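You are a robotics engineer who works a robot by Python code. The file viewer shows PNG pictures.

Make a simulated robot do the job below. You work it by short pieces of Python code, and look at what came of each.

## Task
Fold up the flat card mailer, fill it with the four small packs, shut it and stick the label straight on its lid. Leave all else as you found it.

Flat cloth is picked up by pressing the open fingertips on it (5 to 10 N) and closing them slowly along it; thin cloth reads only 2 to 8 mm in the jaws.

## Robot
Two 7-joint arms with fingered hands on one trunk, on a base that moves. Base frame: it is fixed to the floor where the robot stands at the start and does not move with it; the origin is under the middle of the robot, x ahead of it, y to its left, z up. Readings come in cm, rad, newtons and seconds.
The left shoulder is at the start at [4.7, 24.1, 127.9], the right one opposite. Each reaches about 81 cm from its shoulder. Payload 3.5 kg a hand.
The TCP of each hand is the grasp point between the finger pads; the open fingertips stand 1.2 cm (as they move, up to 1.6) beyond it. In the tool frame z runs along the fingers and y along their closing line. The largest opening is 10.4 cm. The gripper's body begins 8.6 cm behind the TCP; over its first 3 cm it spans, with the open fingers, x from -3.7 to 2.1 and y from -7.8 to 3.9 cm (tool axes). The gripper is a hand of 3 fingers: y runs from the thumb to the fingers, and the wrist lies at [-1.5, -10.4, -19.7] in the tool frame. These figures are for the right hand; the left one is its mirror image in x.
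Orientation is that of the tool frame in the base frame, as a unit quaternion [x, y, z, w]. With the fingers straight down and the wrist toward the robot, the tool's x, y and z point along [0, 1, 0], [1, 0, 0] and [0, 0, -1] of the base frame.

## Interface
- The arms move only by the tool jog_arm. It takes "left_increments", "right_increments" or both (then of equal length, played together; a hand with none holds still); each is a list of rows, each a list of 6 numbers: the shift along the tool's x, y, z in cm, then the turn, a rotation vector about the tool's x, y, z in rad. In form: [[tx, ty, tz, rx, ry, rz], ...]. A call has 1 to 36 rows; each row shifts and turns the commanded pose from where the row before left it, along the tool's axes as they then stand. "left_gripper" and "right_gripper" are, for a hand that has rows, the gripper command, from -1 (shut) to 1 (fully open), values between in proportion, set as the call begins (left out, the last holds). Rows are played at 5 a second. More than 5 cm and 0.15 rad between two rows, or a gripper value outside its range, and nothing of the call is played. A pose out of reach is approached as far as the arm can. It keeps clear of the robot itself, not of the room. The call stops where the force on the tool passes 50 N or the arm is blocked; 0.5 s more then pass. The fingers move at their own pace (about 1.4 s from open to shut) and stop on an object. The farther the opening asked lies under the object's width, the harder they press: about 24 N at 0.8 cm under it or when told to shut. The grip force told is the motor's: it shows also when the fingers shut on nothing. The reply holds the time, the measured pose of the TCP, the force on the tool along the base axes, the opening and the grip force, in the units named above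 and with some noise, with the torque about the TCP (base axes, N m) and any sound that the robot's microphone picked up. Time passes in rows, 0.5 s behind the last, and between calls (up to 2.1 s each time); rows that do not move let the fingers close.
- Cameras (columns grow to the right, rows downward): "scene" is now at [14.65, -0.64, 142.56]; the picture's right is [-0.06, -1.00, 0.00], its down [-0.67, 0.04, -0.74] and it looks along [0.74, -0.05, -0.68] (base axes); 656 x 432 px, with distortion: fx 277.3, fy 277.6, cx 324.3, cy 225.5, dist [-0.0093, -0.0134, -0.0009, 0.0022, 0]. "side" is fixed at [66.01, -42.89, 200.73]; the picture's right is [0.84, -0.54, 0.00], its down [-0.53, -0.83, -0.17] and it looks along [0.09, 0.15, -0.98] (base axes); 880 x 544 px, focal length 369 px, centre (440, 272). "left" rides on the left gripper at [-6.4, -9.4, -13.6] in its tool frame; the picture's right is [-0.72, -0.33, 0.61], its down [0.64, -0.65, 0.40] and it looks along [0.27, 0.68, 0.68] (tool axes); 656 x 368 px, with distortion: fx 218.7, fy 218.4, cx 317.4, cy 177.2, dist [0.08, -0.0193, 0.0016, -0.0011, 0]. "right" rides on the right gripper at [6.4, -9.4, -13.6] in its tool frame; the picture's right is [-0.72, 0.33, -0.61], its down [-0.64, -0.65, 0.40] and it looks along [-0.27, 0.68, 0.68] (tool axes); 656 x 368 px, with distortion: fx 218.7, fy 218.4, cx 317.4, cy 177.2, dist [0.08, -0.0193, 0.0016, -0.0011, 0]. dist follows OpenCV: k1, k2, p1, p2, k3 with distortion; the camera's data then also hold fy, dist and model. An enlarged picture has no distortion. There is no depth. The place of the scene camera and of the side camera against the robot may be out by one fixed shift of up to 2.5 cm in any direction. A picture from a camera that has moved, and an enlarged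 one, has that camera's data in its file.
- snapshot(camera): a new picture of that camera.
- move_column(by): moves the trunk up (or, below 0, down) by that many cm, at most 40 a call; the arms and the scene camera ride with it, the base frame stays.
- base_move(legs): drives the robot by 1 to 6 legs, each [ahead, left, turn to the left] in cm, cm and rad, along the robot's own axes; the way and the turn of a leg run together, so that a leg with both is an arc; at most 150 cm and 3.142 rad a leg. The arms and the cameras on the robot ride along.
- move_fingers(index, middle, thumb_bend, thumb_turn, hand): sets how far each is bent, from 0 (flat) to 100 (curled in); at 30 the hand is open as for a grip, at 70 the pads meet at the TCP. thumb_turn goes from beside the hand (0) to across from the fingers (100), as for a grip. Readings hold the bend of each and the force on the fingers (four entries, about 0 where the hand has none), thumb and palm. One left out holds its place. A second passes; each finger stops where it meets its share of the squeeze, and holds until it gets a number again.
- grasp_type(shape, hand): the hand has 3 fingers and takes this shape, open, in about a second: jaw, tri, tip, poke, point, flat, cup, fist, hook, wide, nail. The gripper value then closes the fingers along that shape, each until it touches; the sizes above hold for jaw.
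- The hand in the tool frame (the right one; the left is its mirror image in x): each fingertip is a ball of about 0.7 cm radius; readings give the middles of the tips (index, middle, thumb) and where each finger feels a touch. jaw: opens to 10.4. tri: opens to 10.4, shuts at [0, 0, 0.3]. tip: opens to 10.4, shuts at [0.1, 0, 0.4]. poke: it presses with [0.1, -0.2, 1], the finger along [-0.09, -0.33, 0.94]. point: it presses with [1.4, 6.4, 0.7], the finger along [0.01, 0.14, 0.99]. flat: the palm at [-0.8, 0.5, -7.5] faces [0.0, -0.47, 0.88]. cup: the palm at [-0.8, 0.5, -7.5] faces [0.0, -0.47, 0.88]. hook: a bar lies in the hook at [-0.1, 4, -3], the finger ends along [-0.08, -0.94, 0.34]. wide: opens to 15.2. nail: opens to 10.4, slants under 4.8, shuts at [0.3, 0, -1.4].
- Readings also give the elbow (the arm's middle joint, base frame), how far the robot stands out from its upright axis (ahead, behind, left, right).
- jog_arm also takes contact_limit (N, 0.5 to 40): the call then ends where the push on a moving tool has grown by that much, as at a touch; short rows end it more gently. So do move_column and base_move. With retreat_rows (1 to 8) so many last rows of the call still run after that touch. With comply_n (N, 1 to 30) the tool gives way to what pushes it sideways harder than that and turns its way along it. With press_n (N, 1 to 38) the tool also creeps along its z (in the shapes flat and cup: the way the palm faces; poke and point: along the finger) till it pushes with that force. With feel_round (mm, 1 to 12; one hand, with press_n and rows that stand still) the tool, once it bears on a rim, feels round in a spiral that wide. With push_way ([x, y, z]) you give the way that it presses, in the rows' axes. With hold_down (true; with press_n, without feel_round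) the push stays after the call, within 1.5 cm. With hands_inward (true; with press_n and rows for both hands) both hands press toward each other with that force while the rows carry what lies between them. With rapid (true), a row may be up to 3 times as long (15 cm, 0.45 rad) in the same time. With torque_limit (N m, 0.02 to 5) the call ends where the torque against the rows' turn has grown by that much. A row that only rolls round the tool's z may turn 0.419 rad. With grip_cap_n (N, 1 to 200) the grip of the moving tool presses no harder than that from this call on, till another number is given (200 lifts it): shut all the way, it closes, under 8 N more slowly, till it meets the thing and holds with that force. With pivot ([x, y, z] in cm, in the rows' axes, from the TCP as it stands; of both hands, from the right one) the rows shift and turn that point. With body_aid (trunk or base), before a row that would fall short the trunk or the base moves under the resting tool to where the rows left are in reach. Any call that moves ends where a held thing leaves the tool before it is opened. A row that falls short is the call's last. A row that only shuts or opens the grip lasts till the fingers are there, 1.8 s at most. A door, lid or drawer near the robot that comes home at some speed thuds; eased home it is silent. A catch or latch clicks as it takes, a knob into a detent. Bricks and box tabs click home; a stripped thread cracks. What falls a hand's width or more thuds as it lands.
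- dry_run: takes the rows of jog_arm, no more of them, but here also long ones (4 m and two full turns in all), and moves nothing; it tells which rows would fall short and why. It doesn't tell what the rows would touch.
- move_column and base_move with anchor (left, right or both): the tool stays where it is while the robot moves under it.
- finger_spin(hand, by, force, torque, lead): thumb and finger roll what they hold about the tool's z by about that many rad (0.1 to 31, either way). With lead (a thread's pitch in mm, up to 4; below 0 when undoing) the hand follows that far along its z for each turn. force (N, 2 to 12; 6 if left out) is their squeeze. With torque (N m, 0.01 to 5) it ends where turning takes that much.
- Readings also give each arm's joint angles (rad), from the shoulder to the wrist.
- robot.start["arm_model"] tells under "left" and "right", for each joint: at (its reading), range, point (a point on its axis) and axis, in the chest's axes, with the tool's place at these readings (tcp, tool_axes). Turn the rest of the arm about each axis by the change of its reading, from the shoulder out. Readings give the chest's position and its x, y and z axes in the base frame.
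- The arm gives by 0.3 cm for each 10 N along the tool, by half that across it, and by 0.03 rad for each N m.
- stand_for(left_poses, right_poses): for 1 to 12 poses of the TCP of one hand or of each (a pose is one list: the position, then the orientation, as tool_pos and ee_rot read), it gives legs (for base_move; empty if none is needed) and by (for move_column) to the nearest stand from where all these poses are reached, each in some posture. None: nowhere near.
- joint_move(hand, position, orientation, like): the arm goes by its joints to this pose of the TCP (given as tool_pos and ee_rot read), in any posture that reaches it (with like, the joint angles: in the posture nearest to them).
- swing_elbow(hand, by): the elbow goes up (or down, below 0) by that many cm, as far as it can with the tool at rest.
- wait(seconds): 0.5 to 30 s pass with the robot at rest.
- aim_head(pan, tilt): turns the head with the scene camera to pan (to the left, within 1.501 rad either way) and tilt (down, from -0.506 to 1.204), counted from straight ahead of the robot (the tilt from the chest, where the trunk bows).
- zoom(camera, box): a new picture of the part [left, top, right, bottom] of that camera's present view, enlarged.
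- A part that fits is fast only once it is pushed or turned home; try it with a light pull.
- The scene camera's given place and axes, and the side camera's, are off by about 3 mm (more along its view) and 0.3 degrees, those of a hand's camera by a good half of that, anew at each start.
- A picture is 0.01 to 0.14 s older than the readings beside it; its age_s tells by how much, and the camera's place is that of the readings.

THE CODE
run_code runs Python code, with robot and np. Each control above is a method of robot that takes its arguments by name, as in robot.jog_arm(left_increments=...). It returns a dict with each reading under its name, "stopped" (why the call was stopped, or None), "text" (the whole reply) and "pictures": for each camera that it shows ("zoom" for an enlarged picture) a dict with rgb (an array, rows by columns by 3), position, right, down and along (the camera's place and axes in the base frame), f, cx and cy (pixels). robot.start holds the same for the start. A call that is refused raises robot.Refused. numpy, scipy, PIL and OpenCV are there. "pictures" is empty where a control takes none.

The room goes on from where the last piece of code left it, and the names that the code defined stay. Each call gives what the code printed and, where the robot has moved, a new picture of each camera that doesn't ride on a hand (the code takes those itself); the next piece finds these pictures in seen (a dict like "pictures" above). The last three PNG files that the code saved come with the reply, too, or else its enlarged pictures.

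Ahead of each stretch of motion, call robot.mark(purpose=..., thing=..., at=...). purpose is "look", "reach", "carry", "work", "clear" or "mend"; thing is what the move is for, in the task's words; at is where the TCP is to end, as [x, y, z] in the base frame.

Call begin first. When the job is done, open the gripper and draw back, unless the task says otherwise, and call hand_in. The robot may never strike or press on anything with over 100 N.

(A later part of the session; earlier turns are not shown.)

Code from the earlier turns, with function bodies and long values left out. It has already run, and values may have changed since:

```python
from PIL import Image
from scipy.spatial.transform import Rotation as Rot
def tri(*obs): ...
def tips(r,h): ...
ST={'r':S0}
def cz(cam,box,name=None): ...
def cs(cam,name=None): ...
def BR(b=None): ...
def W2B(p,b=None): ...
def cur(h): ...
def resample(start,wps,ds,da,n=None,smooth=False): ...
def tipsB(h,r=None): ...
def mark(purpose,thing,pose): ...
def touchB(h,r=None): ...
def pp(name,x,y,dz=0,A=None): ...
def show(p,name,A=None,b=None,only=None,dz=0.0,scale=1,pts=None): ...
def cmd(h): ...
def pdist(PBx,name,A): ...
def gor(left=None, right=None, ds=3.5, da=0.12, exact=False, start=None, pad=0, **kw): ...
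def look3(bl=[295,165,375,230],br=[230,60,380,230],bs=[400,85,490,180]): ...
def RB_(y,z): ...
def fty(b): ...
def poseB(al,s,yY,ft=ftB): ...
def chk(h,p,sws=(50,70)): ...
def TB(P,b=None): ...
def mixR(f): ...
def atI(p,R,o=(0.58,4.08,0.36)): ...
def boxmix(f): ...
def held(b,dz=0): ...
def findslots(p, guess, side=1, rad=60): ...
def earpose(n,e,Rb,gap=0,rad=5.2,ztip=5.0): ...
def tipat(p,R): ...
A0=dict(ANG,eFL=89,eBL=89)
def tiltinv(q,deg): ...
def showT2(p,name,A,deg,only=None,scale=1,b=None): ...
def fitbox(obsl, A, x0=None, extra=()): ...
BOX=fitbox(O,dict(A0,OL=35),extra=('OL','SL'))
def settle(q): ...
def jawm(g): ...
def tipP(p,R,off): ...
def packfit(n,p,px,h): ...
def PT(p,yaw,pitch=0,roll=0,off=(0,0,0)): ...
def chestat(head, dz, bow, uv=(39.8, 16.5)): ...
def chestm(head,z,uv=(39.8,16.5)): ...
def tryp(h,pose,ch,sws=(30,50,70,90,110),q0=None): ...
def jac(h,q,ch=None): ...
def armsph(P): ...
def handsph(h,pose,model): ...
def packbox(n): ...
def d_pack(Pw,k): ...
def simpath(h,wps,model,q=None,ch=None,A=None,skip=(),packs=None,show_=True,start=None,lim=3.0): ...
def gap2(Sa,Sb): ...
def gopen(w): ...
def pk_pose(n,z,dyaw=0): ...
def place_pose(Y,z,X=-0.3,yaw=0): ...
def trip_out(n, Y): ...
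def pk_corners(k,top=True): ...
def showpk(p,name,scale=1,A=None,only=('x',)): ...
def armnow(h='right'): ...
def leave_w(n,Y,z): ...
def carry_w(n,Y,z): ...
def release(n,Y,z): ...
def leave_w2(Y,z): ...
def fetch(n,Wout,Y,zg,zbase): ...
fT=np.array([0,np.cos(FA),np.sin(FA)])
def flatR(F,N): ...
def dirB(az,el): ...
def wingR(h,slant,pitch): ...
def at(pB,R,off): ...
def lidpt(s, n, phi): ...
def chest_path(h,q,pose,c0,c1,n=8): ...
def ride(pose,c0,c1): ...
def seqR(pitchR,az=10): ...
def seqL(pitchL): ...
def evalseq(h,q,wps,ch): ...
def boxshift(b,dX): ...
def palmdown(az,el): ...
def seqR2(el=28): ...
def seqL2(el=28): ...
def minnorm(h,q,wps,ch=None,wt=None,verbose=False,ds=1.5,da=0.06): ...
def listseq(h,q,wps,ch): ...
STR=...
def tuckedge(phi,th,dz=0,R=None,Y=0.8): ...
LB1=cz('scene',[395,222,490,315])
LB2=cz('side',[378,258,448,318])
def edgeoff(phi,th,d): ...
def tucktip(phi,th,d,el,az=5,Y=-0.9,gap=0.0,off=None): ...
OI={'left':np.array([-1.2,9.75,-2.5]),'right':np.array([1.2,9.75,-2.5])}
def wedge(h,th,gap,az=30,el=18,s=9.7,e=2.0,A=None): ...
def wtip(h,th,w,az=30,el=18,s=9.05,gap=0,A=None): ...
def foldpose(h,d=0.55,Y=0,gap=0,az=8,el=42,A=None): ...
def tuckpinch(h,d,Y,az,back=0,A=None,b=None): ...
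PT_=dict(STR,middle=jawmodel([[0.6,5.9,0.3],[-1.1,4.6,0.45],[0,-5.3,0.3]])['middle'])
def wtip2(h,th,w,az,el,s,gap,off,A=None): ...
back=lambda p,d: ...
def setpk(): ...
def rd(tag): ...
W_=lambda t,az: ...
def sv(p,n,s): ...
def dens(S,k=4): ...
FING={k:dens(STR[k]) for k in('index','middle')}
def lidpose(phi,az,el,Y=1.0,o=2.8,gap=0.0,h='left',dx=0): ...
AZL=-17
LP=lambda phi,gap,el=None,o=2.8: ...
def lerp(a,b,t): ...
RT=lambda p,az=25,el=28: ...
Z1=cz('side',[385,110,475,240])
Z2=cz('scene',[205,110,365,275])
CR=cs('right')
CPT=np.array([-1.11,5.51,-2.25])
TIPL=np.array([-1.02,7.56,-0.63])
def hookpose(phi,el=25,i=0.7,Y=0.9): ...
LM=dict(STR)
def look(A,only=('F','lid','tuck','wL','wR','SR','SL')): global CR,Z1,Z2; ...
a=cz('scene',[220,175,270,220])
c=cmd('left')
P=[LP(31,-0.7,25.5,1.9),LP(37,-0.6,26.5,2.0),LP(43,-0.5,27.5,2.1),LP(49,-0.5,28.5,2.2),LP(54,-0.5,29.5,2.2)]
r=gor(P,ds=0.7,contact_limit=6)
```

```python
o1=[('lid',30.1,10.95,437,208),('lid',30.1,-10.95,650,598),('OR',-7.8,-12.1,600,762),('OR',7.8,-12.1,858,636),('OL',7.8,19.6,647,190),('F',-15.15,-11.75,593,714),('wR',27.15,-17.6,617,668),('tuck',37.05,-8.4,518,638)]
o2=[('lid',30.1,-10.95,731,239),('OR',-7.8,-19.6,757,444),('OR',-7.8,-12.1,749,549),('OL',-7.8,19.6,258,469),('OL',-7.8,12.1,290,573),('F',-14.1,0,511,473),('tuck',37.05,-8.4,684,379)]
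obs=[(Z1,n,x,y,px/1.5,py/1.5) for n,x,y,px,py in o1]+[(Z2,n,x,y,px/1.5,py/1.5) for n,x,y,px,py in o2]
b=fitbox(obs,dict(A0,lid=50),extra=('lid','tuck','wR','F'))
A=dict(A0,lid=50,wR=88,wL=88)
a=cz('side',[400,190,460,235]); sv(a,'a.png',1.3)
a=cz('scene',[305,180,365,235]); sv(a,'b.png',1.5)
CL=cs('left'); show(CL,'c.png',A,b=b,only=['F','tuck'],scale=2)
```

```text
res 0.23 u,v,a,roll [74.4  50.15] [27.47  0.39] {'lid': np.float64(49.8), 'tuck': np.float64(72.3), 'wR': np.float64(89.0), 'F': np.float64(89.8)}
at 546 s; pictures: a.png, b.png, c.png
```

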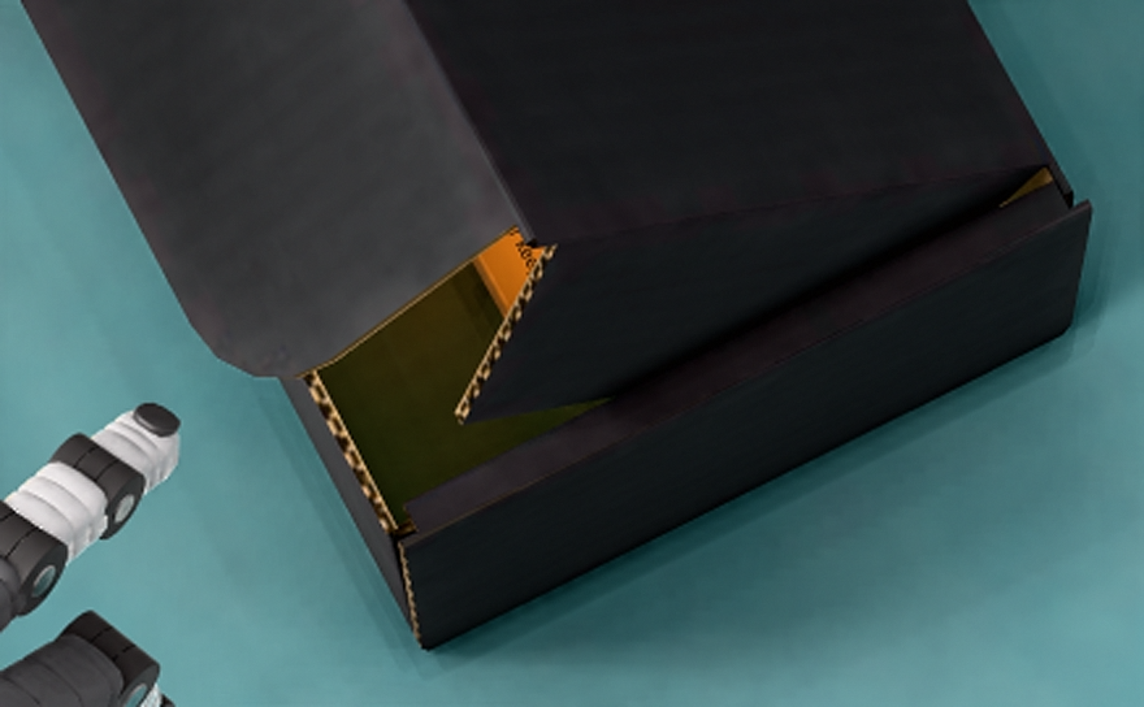

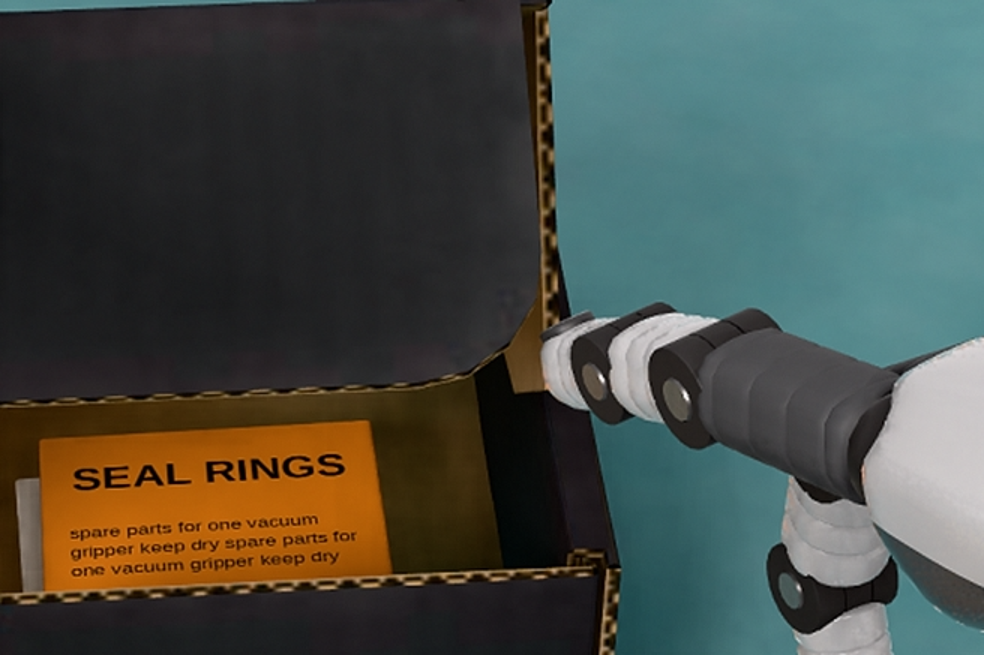

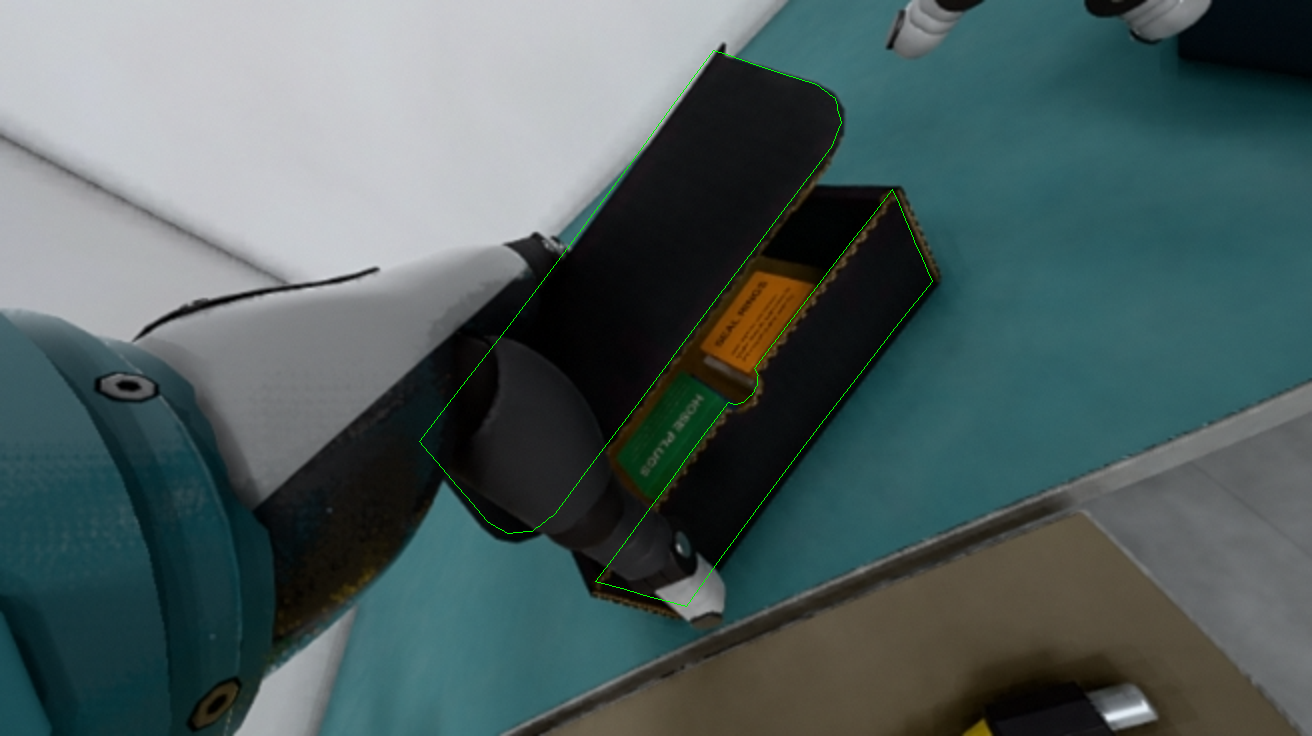

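```python
BOX.update(b); A0.update(lid=49.8,tuck=72,wL=89,wR=89,F=89.5); setpk()
c=cmd('left'); H,_=handsph('left',c,FING); d,_=pdist(W2B(H[:,:3]),'lid',A0); g0=(d-H[:,3]).min()
print('gap',g0,'cmd',W2B(c[0]).round(2),W2B(c[0]+c[1].apply(OI['left'])).round(2),'meas',W2B(cur('left')[0]).round(2),tipsB('left'),touchB('left'),BR().inv().apply(c[1].apply(fT)))
def lidrot(pose,dphi,rot=0.3,off=OI['left']):
    # carry the index tip round the lid's hinge, turning the hand only by a share of it
    t=W2B(pose[0]+pose[1].apply(off)); Q=Rot.from_euler('y',-dphi,degrees=True); t2=Q.apply(t-[7.65,0,7.65])+[7.65,0,7.65]
    R=BR()*Rot.from_euler('y',dphi*rot,degrees=True)*BR().inv()*pose[1]; return at(t2,R,off)
def LPm(phi): return lidpose(phi,-19.3,np.interp(phi,[50,58,70,90],[29.5,30.5,32,35]),Y=1.0,o=2.6,gap=-0.5)
for ph in (49.8,57,63,67): print(ph,W2B(LPm(ph)[0]).round(2),W2B(LPm(ph)[0]+LPm(ph)[1].apply(OI['left'])).round(2))
TK=lambda phi,th,d=4.6,gap=0,Y=-1.3,el=28: RT(pp('tuck',30.1+d,Y,-(0.85+gap),dict(A0,lid=phi,tuck=th)),25,el)
for a_ in ((53,72,4.6,2),(56,72),(57,90),(57,108),(63,108),(67,105)): print(a_,W2B(TK(*a_)[0]+TK(*a_)[1].apply(OI['right'])).round(2))
print(tipsB('right'))
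```

```text
gap -0.8222951117182835 cmd [-9.63  3.94 12.09] [-1.27 -0.28 15.97] meas [-9.64  4.01 12.18] [[ -0.96   0.08  16.63]
 [  0.3    1.65  15.67]
 [-14.42   6.69  11.16]] [array([-3.94,  0.95, 17.57]), None, None] [ 0.81 -0.29 -0.51]
49.8 [-9.65  4.33 12.45] [-1.36  0.16 16.52]
57 [-10.77   4.33  11.17] [-2.43  0.14 15.1 ]
63 [-11.47   4.3   10.15] [-3.07  0.09 13.97]
67 [-11.84   4.28   9.44] [-3.41  0.06 13.18]
(53, 72, 4.6, 2) [-9.69 -1.3  16.33]
(56, 72) [-8.89 -1.3  13.84]
(57, 90) [-8.11 -1.3  12.39]
(57, 108) [-6.9  -1.3  11.56]
(63, 108) [-7.23 -1.3  10.02]
(67, 105) [-7.59 -1.3   9.04]
[[-12.2  -10.67  15.76]
 [-15.48 -14.56  11.93]
 [-24.51 -17.92  10.14]]
at 546 s; pictures: scene, side
```

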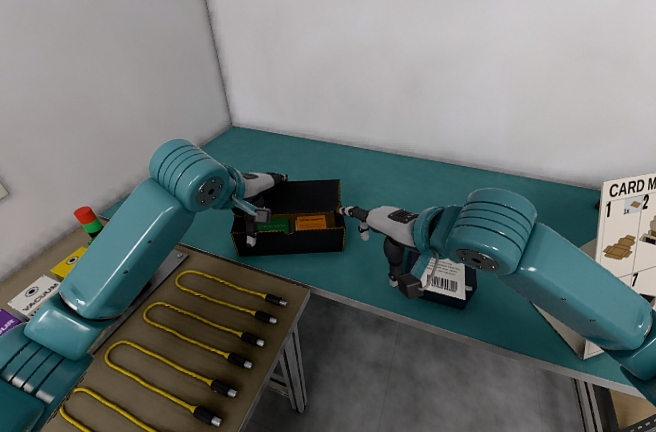

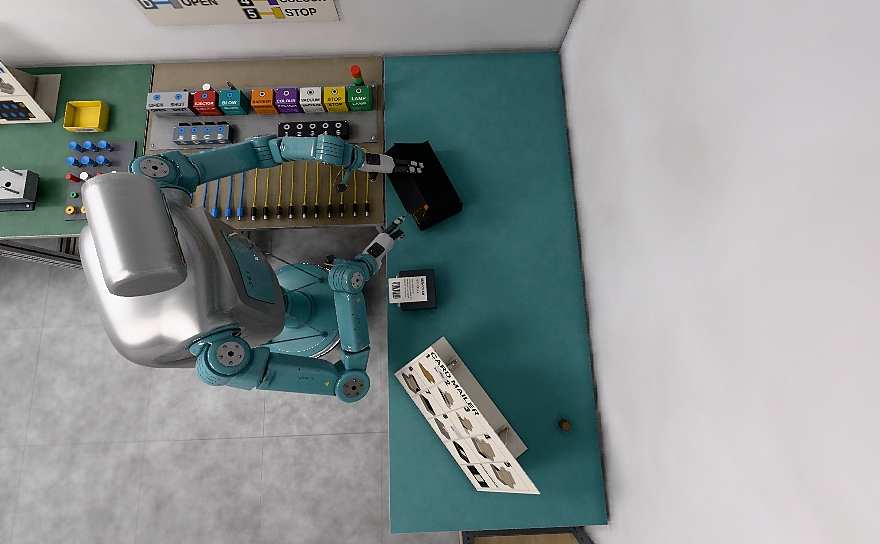

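```python
Rw=[RT((-11.2,-6,16.8),25.5,27.5),TK(50,72,gap=1.2),TK(50,72)]
Rp=[TK(50,80),TK(50.3,89),TK(50.6,98),TK(51,107.5)]
qR,SR=simpath('right',Rw,PT_,A=A0); _,SL=simpath('left',[cur('left')],STR,show_=False); print(gap2([SL[-1]],SR))
qR,SR=simpath('right',Rp,PT_,q=qR,A=dict(A0,lid=51,tuck=107.5)); print(gap2([SL[-1]],SR))
rows=resample(cmd('right'),Rw[:2],2.2,0.1)+resample(Rw[1],[Rw[2]]+Rp,0.6,0.1)
print(len(rows))
mark('work','mailer tuck flap',Rp[-1])
r=gor(None,rows,exact=True); print(tipsB('left'),touchB('left'),tipsB('right'),touchB('right'))
look(dict(A0,lid=51,tuck=107.5))
CL=cs('left'); show(CL,'c.png',dict(A0,lid=51,tuck=107.5),only=['F','tuck'],scale=2)
```

```text
right 8 pts; end q [ 1.08  0.34 -0.94  1.88  0.48 -1.39  0.66] sw 50 elb [56. -0. 97.] board 16.0
     tuck:-0.3@7(index0)
(np.float64(3.5), 6, 8)
right 3 pts; end q [ 1.07  0.33 -0.96  1.78  0.46 -1.29  0.63] sw 50 elb [55. -0. 97.] board 17.4
     F:1.5@2(middle0) tuck:-0.0@2(index0)
(np.float64(4.1), 0, 3)
13
t 549.4 stopped: None
  >> right joints allow a turn about the tool's z of: [1.047, -2.094]
  L B [-9.57  3.95 12.24] F [ 1.26 -0.58  1.1 ] w 13.93 g 0.4 ff [1.7, 0.0, 0.0, 0.1, 0.0, 0.1] elbT [27.46 56.12 96.77]
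  R B [-14.24  -6.27   8.72] F [-1.7   0.95 -0.3 ] w 14.04 g 1.5 ff [2.8, 0.0, 0.0, 0.0, 0.0, 0.1] elbT [54.93 -0.   96.49]
[[ -1.26  -0.22  16.02]
 [  0.39   1.7   15.69]
 [-14.35   6.63  11.21]] [array([-4.1 ,  0.72, 17.2 ]), None, None] [[ -6.57  -1.45  13.12]
 [ -9.76  -5.36   9.15]
 [-18.88  -8.97   7.49]] [array([-5.6 , -1.34, 13.17]), None, None]
at 550 s; pictures: scene, side, a.png, b.png, c.png
```

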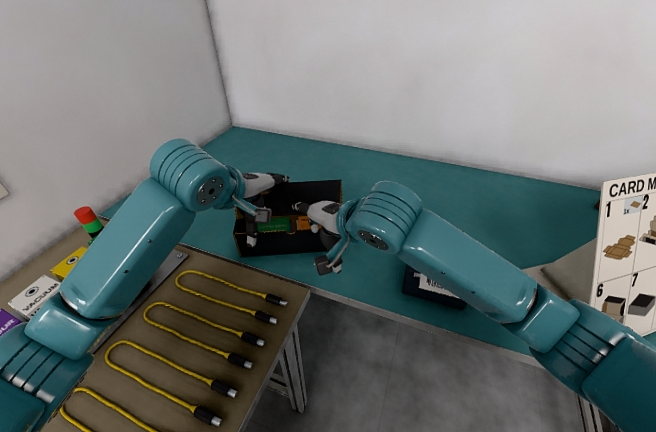

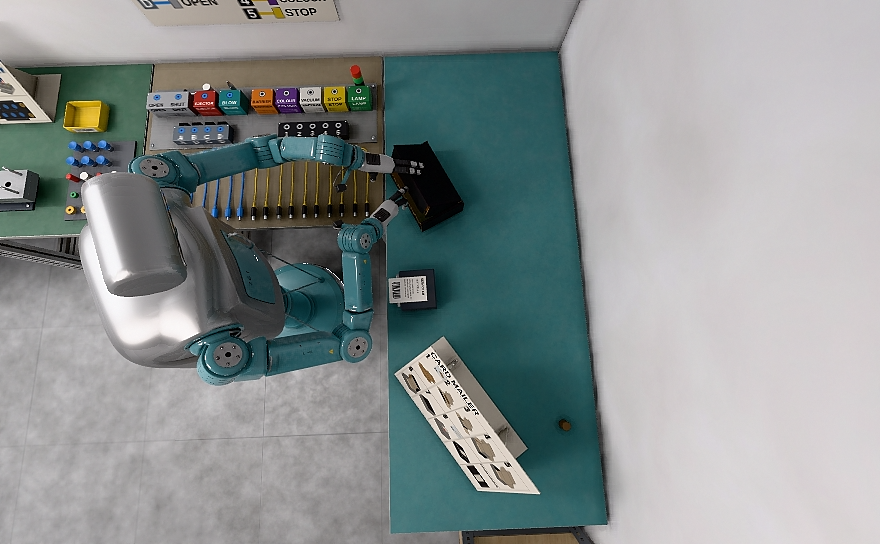

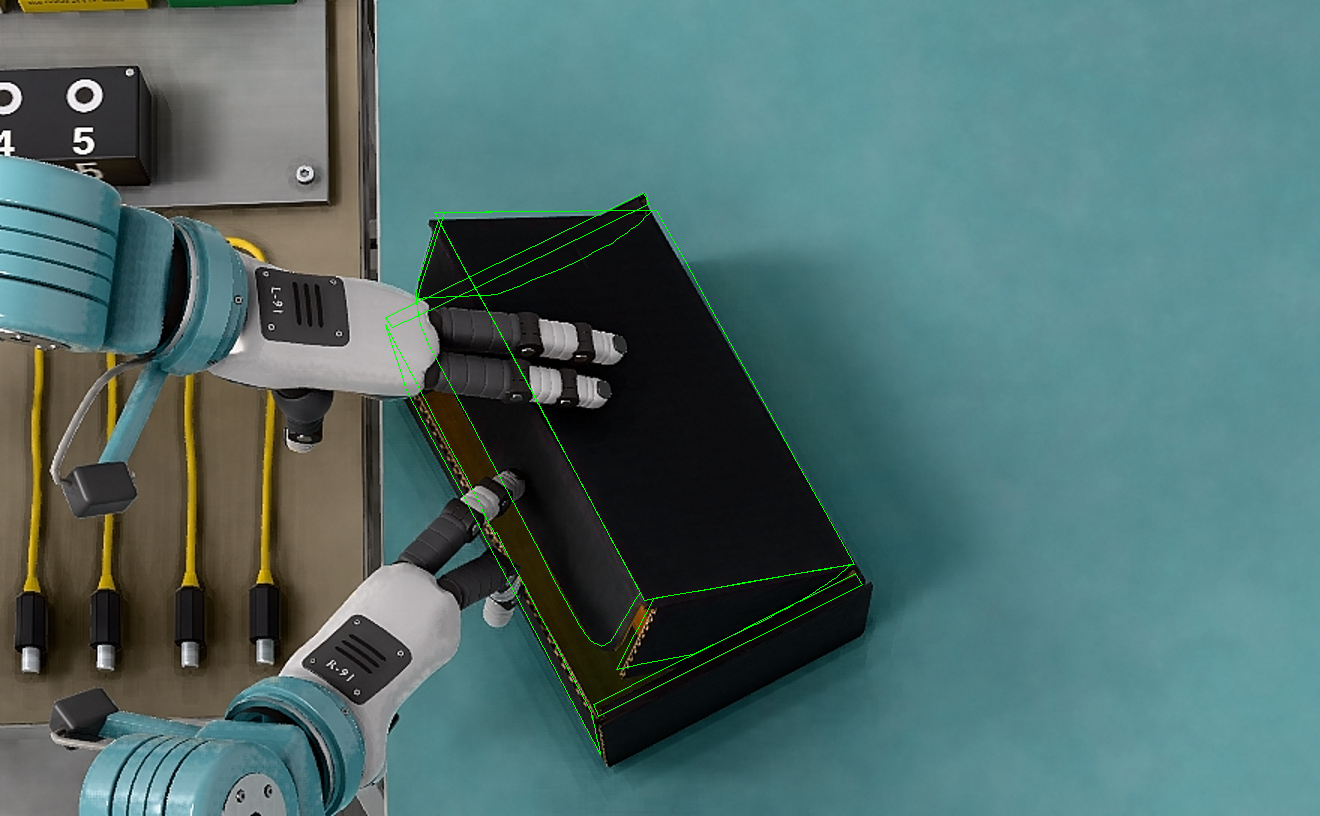

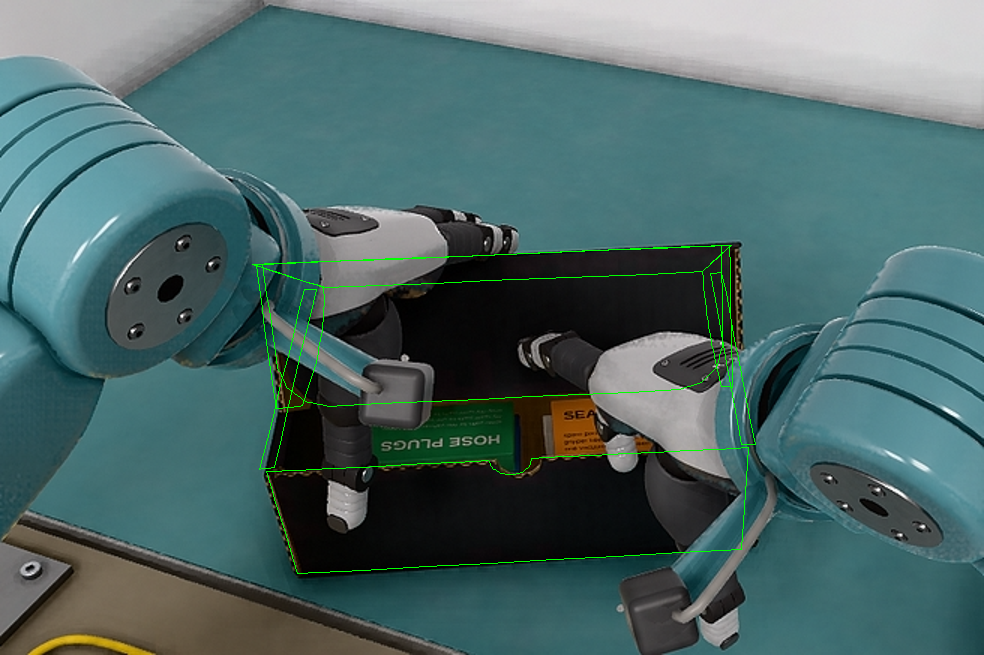

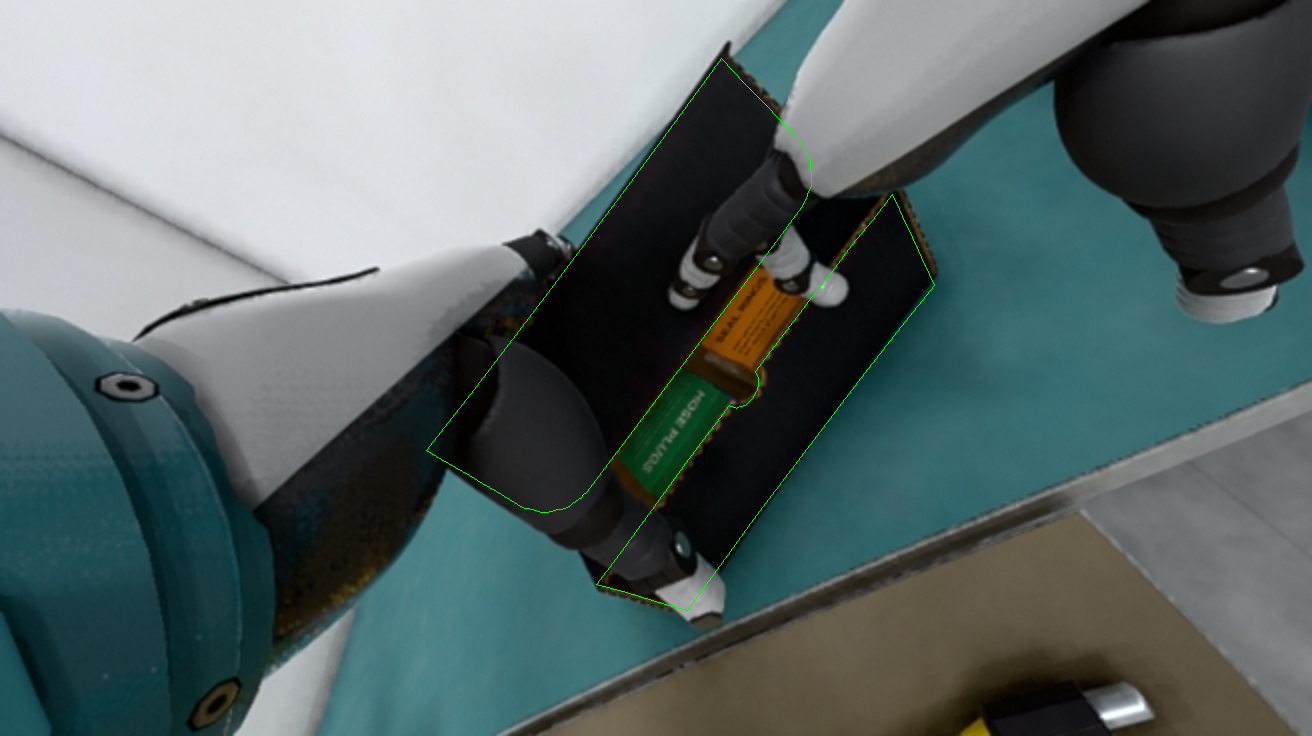

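```python
Z3=cz('side',[400,185,460,235])
o1=[('lid',30.1,10.95,431,222),('lid',30.1,-10.95,651,605),('OR',-7.8,-12.1,609,767),('OR',7.8,-12.1,864,633),('OL',7.8,19.6,645,195),('OR',7.8,-19.6,871,584),('wR',27.15,-17.6,623,675)]
o2=[('lid',30.1,-10.95,739,243),('OL',-7.8,19.6,265,473),('OL',-7.8,12.1,297,574),('F',-14.1,0,517,477)]
obs=[(Z1,n,x,y,px/1.5,py/1.5) for n,x,y,px,py in o1]+[(Z2,n,x,y,px/1.5,py/1.5) for n,x,y,px,py in o2]
b=fitbox(obs,dict(A0,lid=51),extra=('lid','wR'))
show(Z3,'a.png',dict(A0,lid=51.5,tuck=107.5),b=b,only=['F','tuck'],scale=1.5)
I=np.asarray(Z3['rgb']).astype(float); Image.fromarray(np.clip(255*(I/255)**0.55,0,255).astype(np.uint8)).resize((1320,816),Image.BICUBIC).save('b.png')
print(W2B(tips(ST['r'],'right'),b),W2B(tips(ST['r'],'left'),b))
```

```text
res 0.2 u,v,a,roll [74.49 49.92] [28.44  0.31] {'lid': np.float64(51.2), 'wR': np.float64(88.8)}
[[ -6.56  -1.09  13.12]
 [ -9.81  -4.95   9.15]
 [-18.99  -8.41   7.49]] [[ -1.23   0.05  16.02]
 [  0.45   1.94  15.69]
 [-14.2    7.11  11.21]]
at 550 s; pictures: a.png, b.png
```

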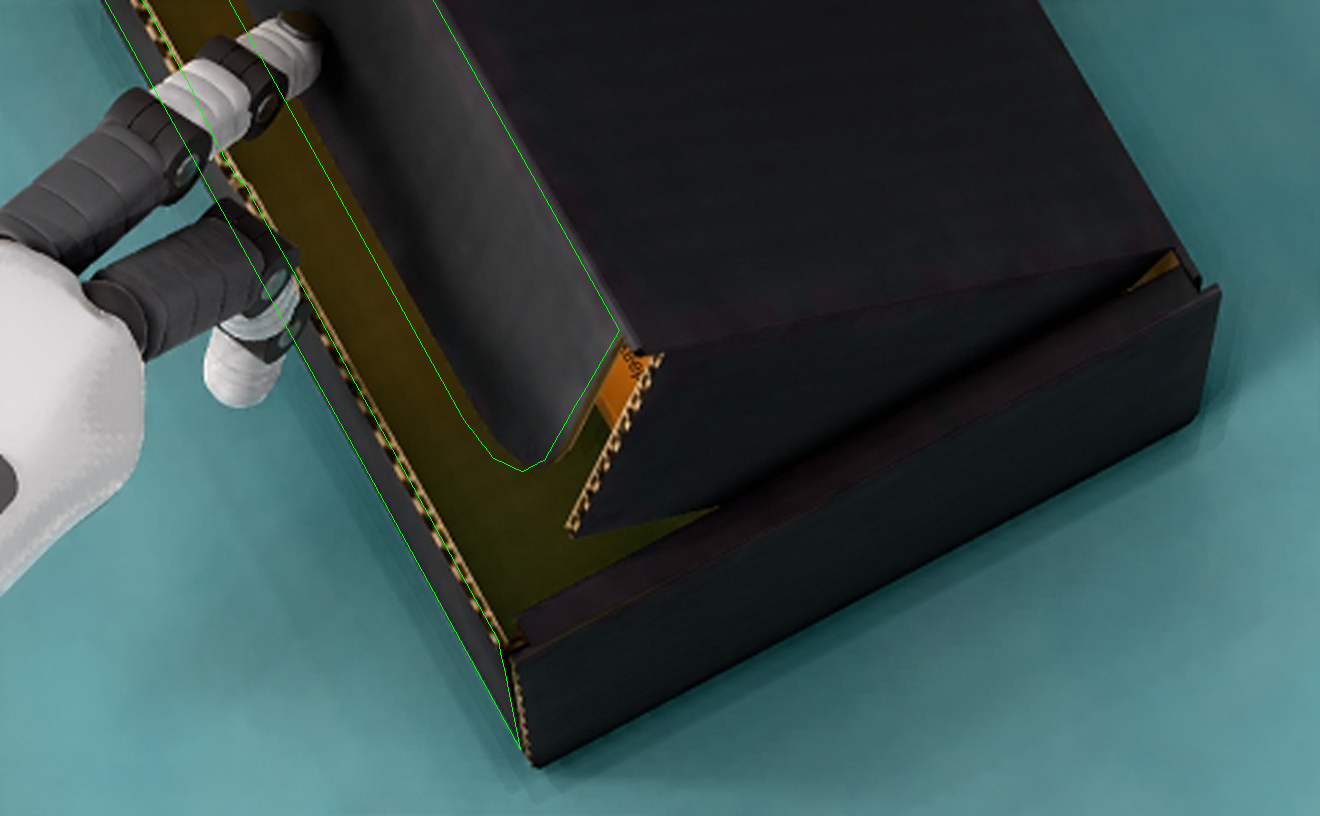

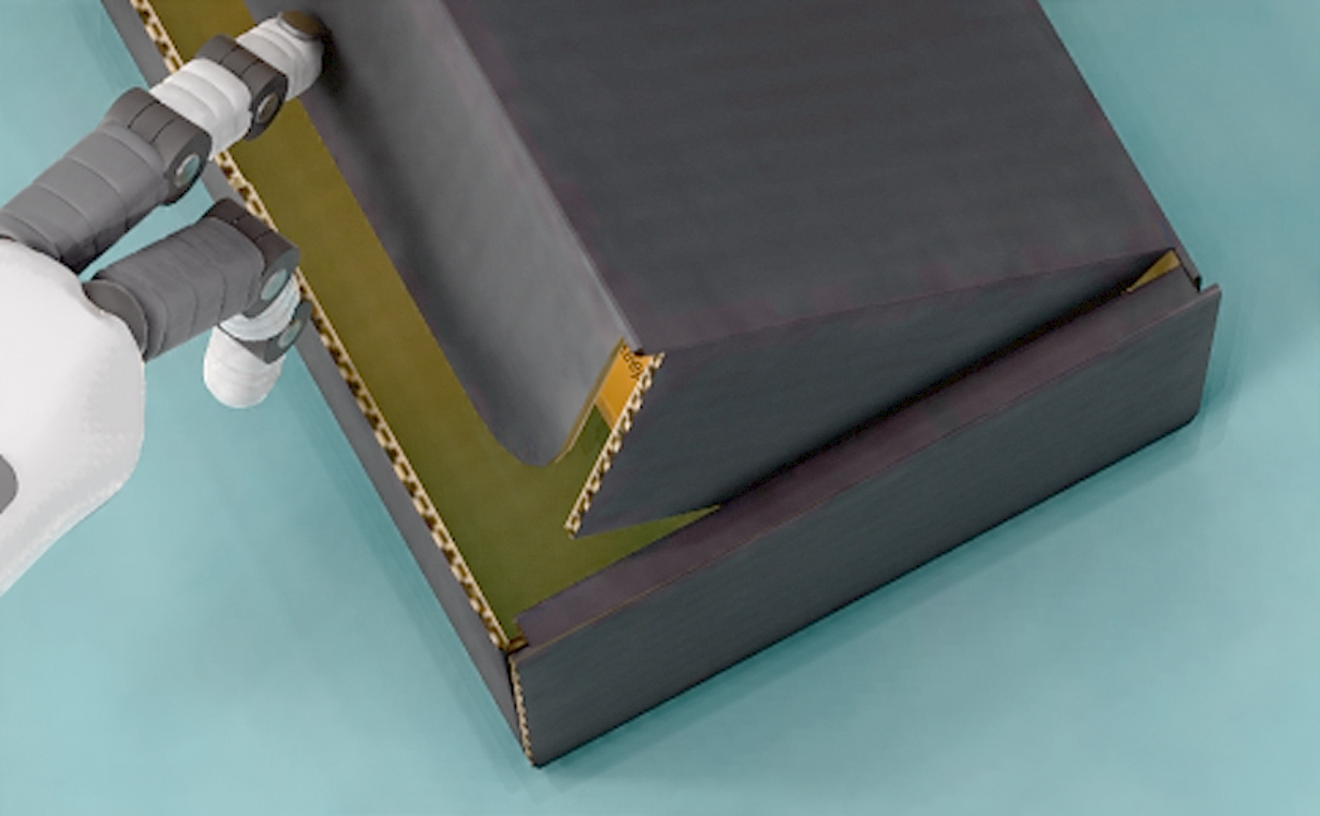

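```python
BOX.update(b); A0.update(lid=51.2,tuck=110); setpk()
cL,cR=cmd('left'),cmd('right'); n=9
PL=[];PR=[]
for k in range(1,n+1):
    t=k/n; p=lidrot(cL,16*t,0.15); PL.append((p[0]+[0,0,-0.25*t],p[1]))
    p=lidrot(cR,15.8*t,0.1,OI['right']); PR.append((p[0]+BR().apply([-0.15*t,0,0]),p[1]))
_,SL=simpath('left',PL,STR,A=dict(A0,lid=67,tuck=107)); _,SR=simpath('right',PR,PT_,A=dict(A0,lid=67,tuck=107),skip=('lid','tuck')); print(gap2(SL,SR))
mark('work','mailer lid',PL[-1])
r=gor(PL,PR,exact=True,contact_limit=6); print(tipsB('left'),touchB('left'),tipsB('right'),touchB('right'))
def gam(p,n,s=1.5,g=0.6):
    I=np.asarray(p['rgb']).astype(float); Image.fromarray(np.clip(255*(I/255)**g,0,255).astype(np.uint8)).resize((int(I.shape[1]*s),int(I.shape[0]*s)),Image.BICUBIC).save(n)
Z1=cz('side',[385,125,475,240]); gam(Z1,'a.png'); Z2=cz('scene',[220,170,360,270]); gam(Z2,'b.png'); CL=cs('left'); gam(CL,'c.png',2)
```

```text
left 3 pts; end q [ 0.98  0.32 -0.7   1.74  0.47 -1.44  0.48] sw 40 elb [26. 56. 95.] board 57.0
     lid:-0.6@2(index0) tuck:0.2@2(index3)
right 3 pts; end q [ 0.98  0.34 -0.98  1.77  0.42 -1.24  0.63] sw 49 elb [54. -1. 95.] board 17.7
     F:0.1@2(index0) teal:2.8@2(thumb0)
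(np.float64(4.5), 2, 3)
t 552.1 stopped: None
  >> left joints allow a turn about the tool's z of: [1.92, -1.571]
  >> right joints allow a turn about the tool's z of: [1.047, -2.094]
  L B [-11.7    4.43   9.45] F [0.35 0.63 1.  ] w 14.36 g 0.6 ff [0.0, 0.7, 0.1, 0.1, 0.1, 0.0] elbT [25.81 55.73 95.02]
  R B [-15.51  -5.82   5.05] F [-0.61  0.05  0.3 ] w 13.47 g 0.4 ff [0.9, 0.0, 0.0, 0.0, 0.0, 0.0] elbT [53.91 -1.18 95.07]
[[ -2.89   0.59  13.52]
 [ -1.57   1.82  12.66]
 [-16.48   7.17   8.62]] [None, array([-1.84,  1.96, 12.07]), None] [[ -7.71  -1.77   8.57]
 [-11.01  -5.03   5.37]
 [-20.25  -8.42   3.94]] [array([-6.88, -1.77,  8.83]), None, None]
at 552 s; pictures: scene, side, a.png, b.png, c.png
```

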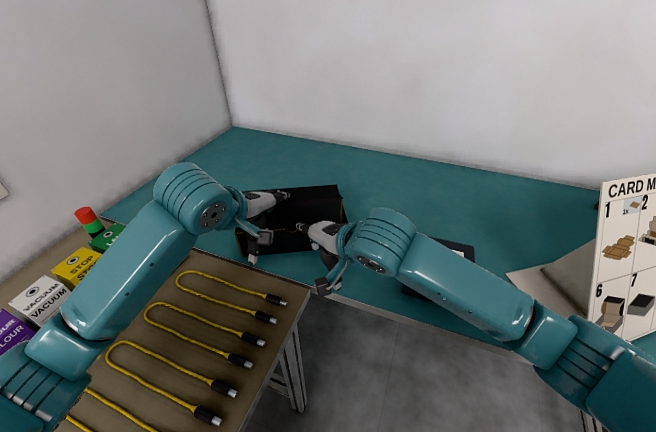

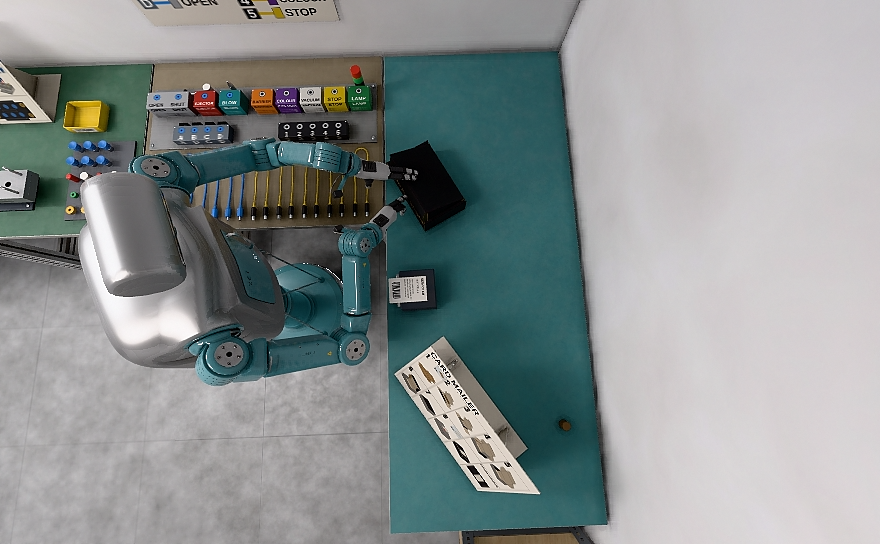

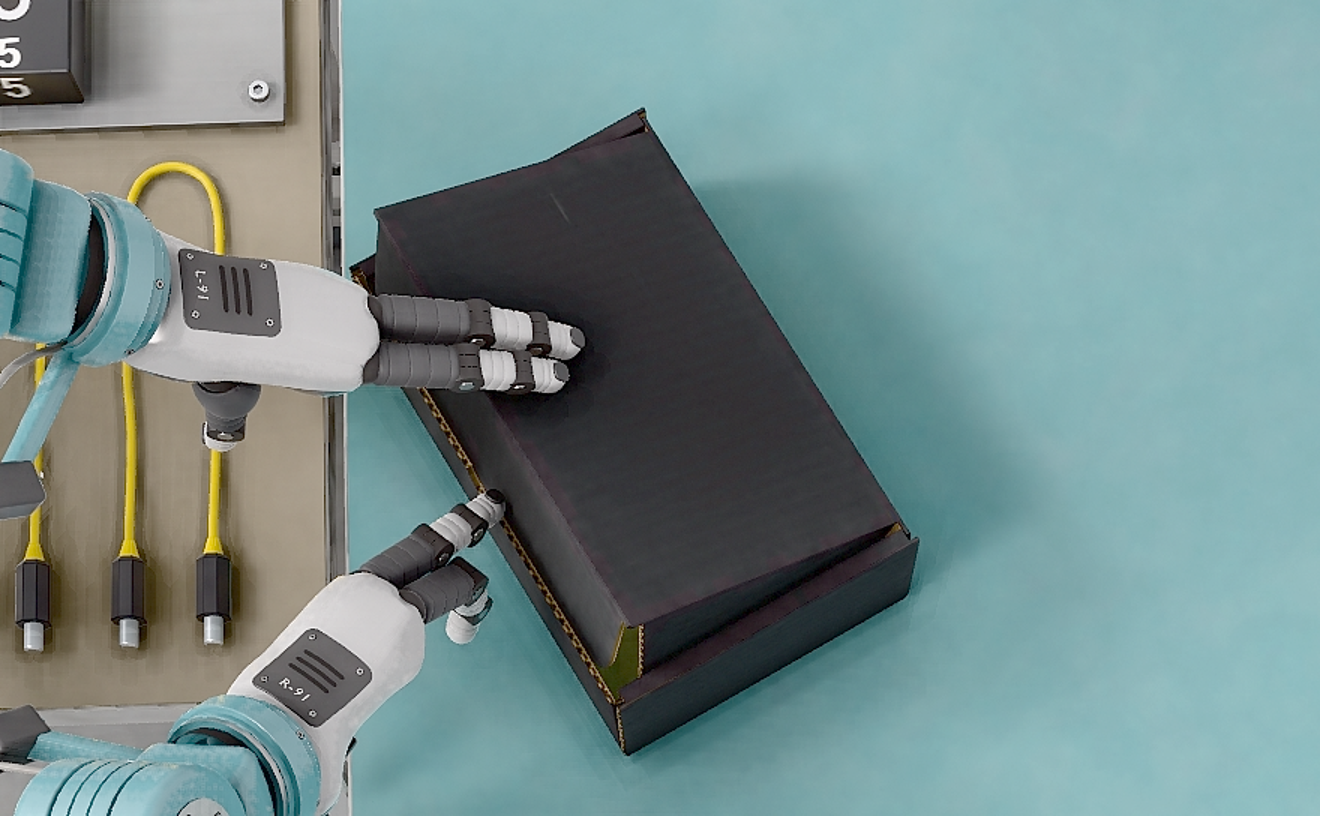

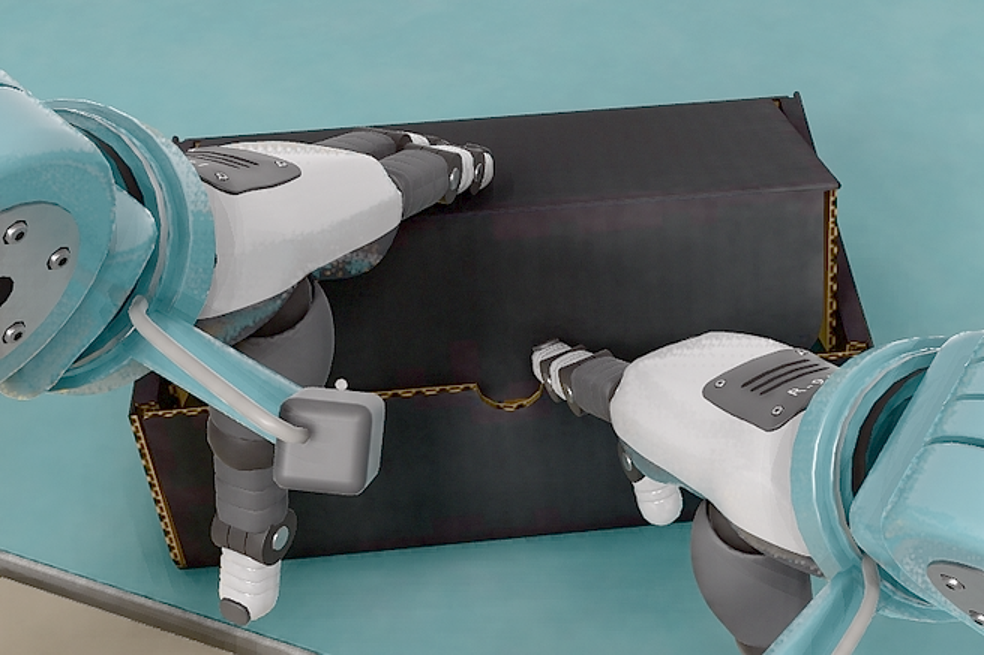

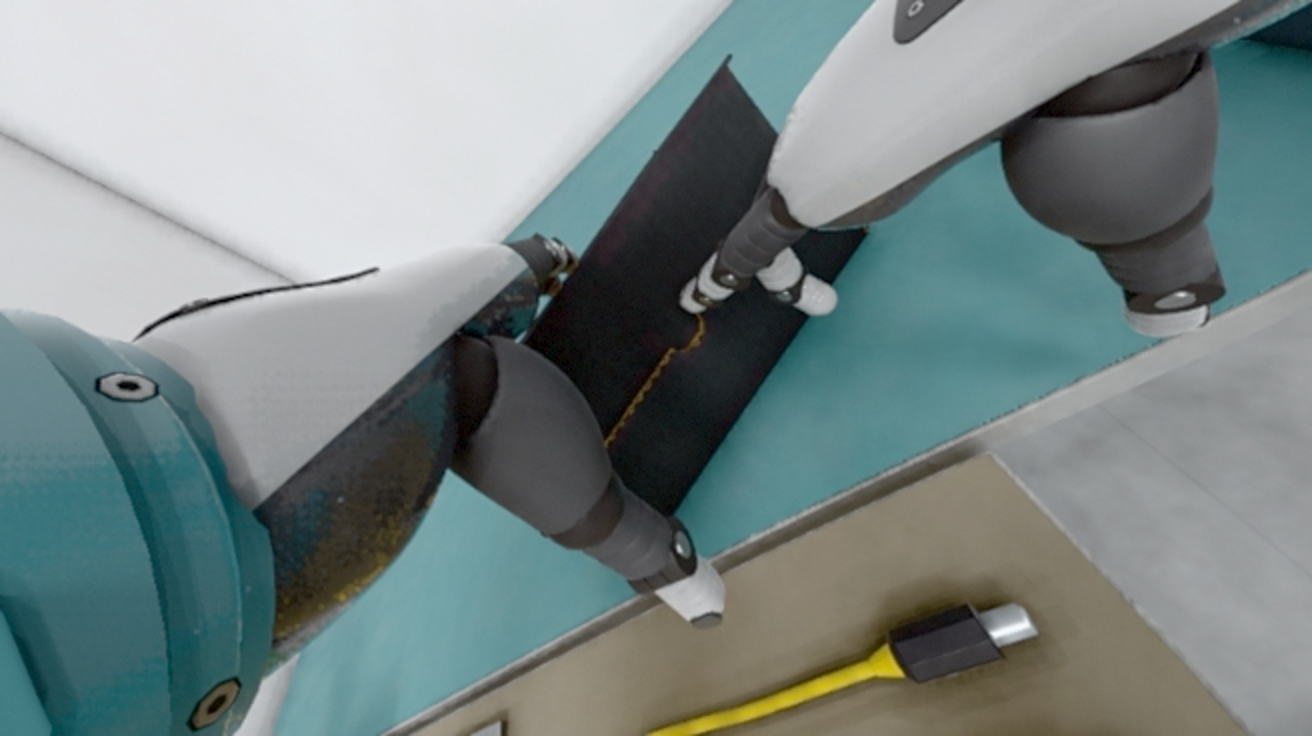

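```python
o1=[('lid',30.1,10.95,376,211),('lid',30.1,-10.95,632,628),('OR',-7.8,-12.1,626,753),('OR',7.8,-12.1,907,595),('OL',7.8,19.6,643,108),('OR',7.8,-19.6,918,540),('OL',-7.8,19.6,351,268),('OR',-7.8,-19.6,621,706)]
o2=[('lid',30.1,-10.95,838,187),('OL',-7.8,19.6,130,417),('OL',-7.8,12.1,178,568),('F',-14.1,0,511,408),('OR',7.8,-19.6,798,93),('OL',7.8,19.6,175,137)]
obs=[(Z1,n,x,y,px/1.5,py/1.5) for n,x,y,px,py in o1]+[(Z2,n,x,y,px/1.5,py/1.5) for n,x,y,px,py in o2]
b=fitbox(obs,dict(A0,lid=67),extra=('lid',))
c1=np.array([(359,153),(638,216),(647,551),(323,464)])/1.5; c2=np.array([(666,196),(683,464),(274,493),(261,224)])/1.2
for a_,b_ in zip(c1,c2):
    x=tri([(LB1,a_),(LB2,b_)]) if False else None
sv(LB1,'a.png',1.5); sv(LB2,'b.png',1.2)
Z4=cz('side',[378,258,448,318]); sv(Z4,'c.png',1.2)
```

```text
res 0.15 u,v,a,roll [75.07 50.13] [30.65  0.14] {'lid': np.float64(67.5)}
at 552 s; pictures: a.png, b.png, c.png
```

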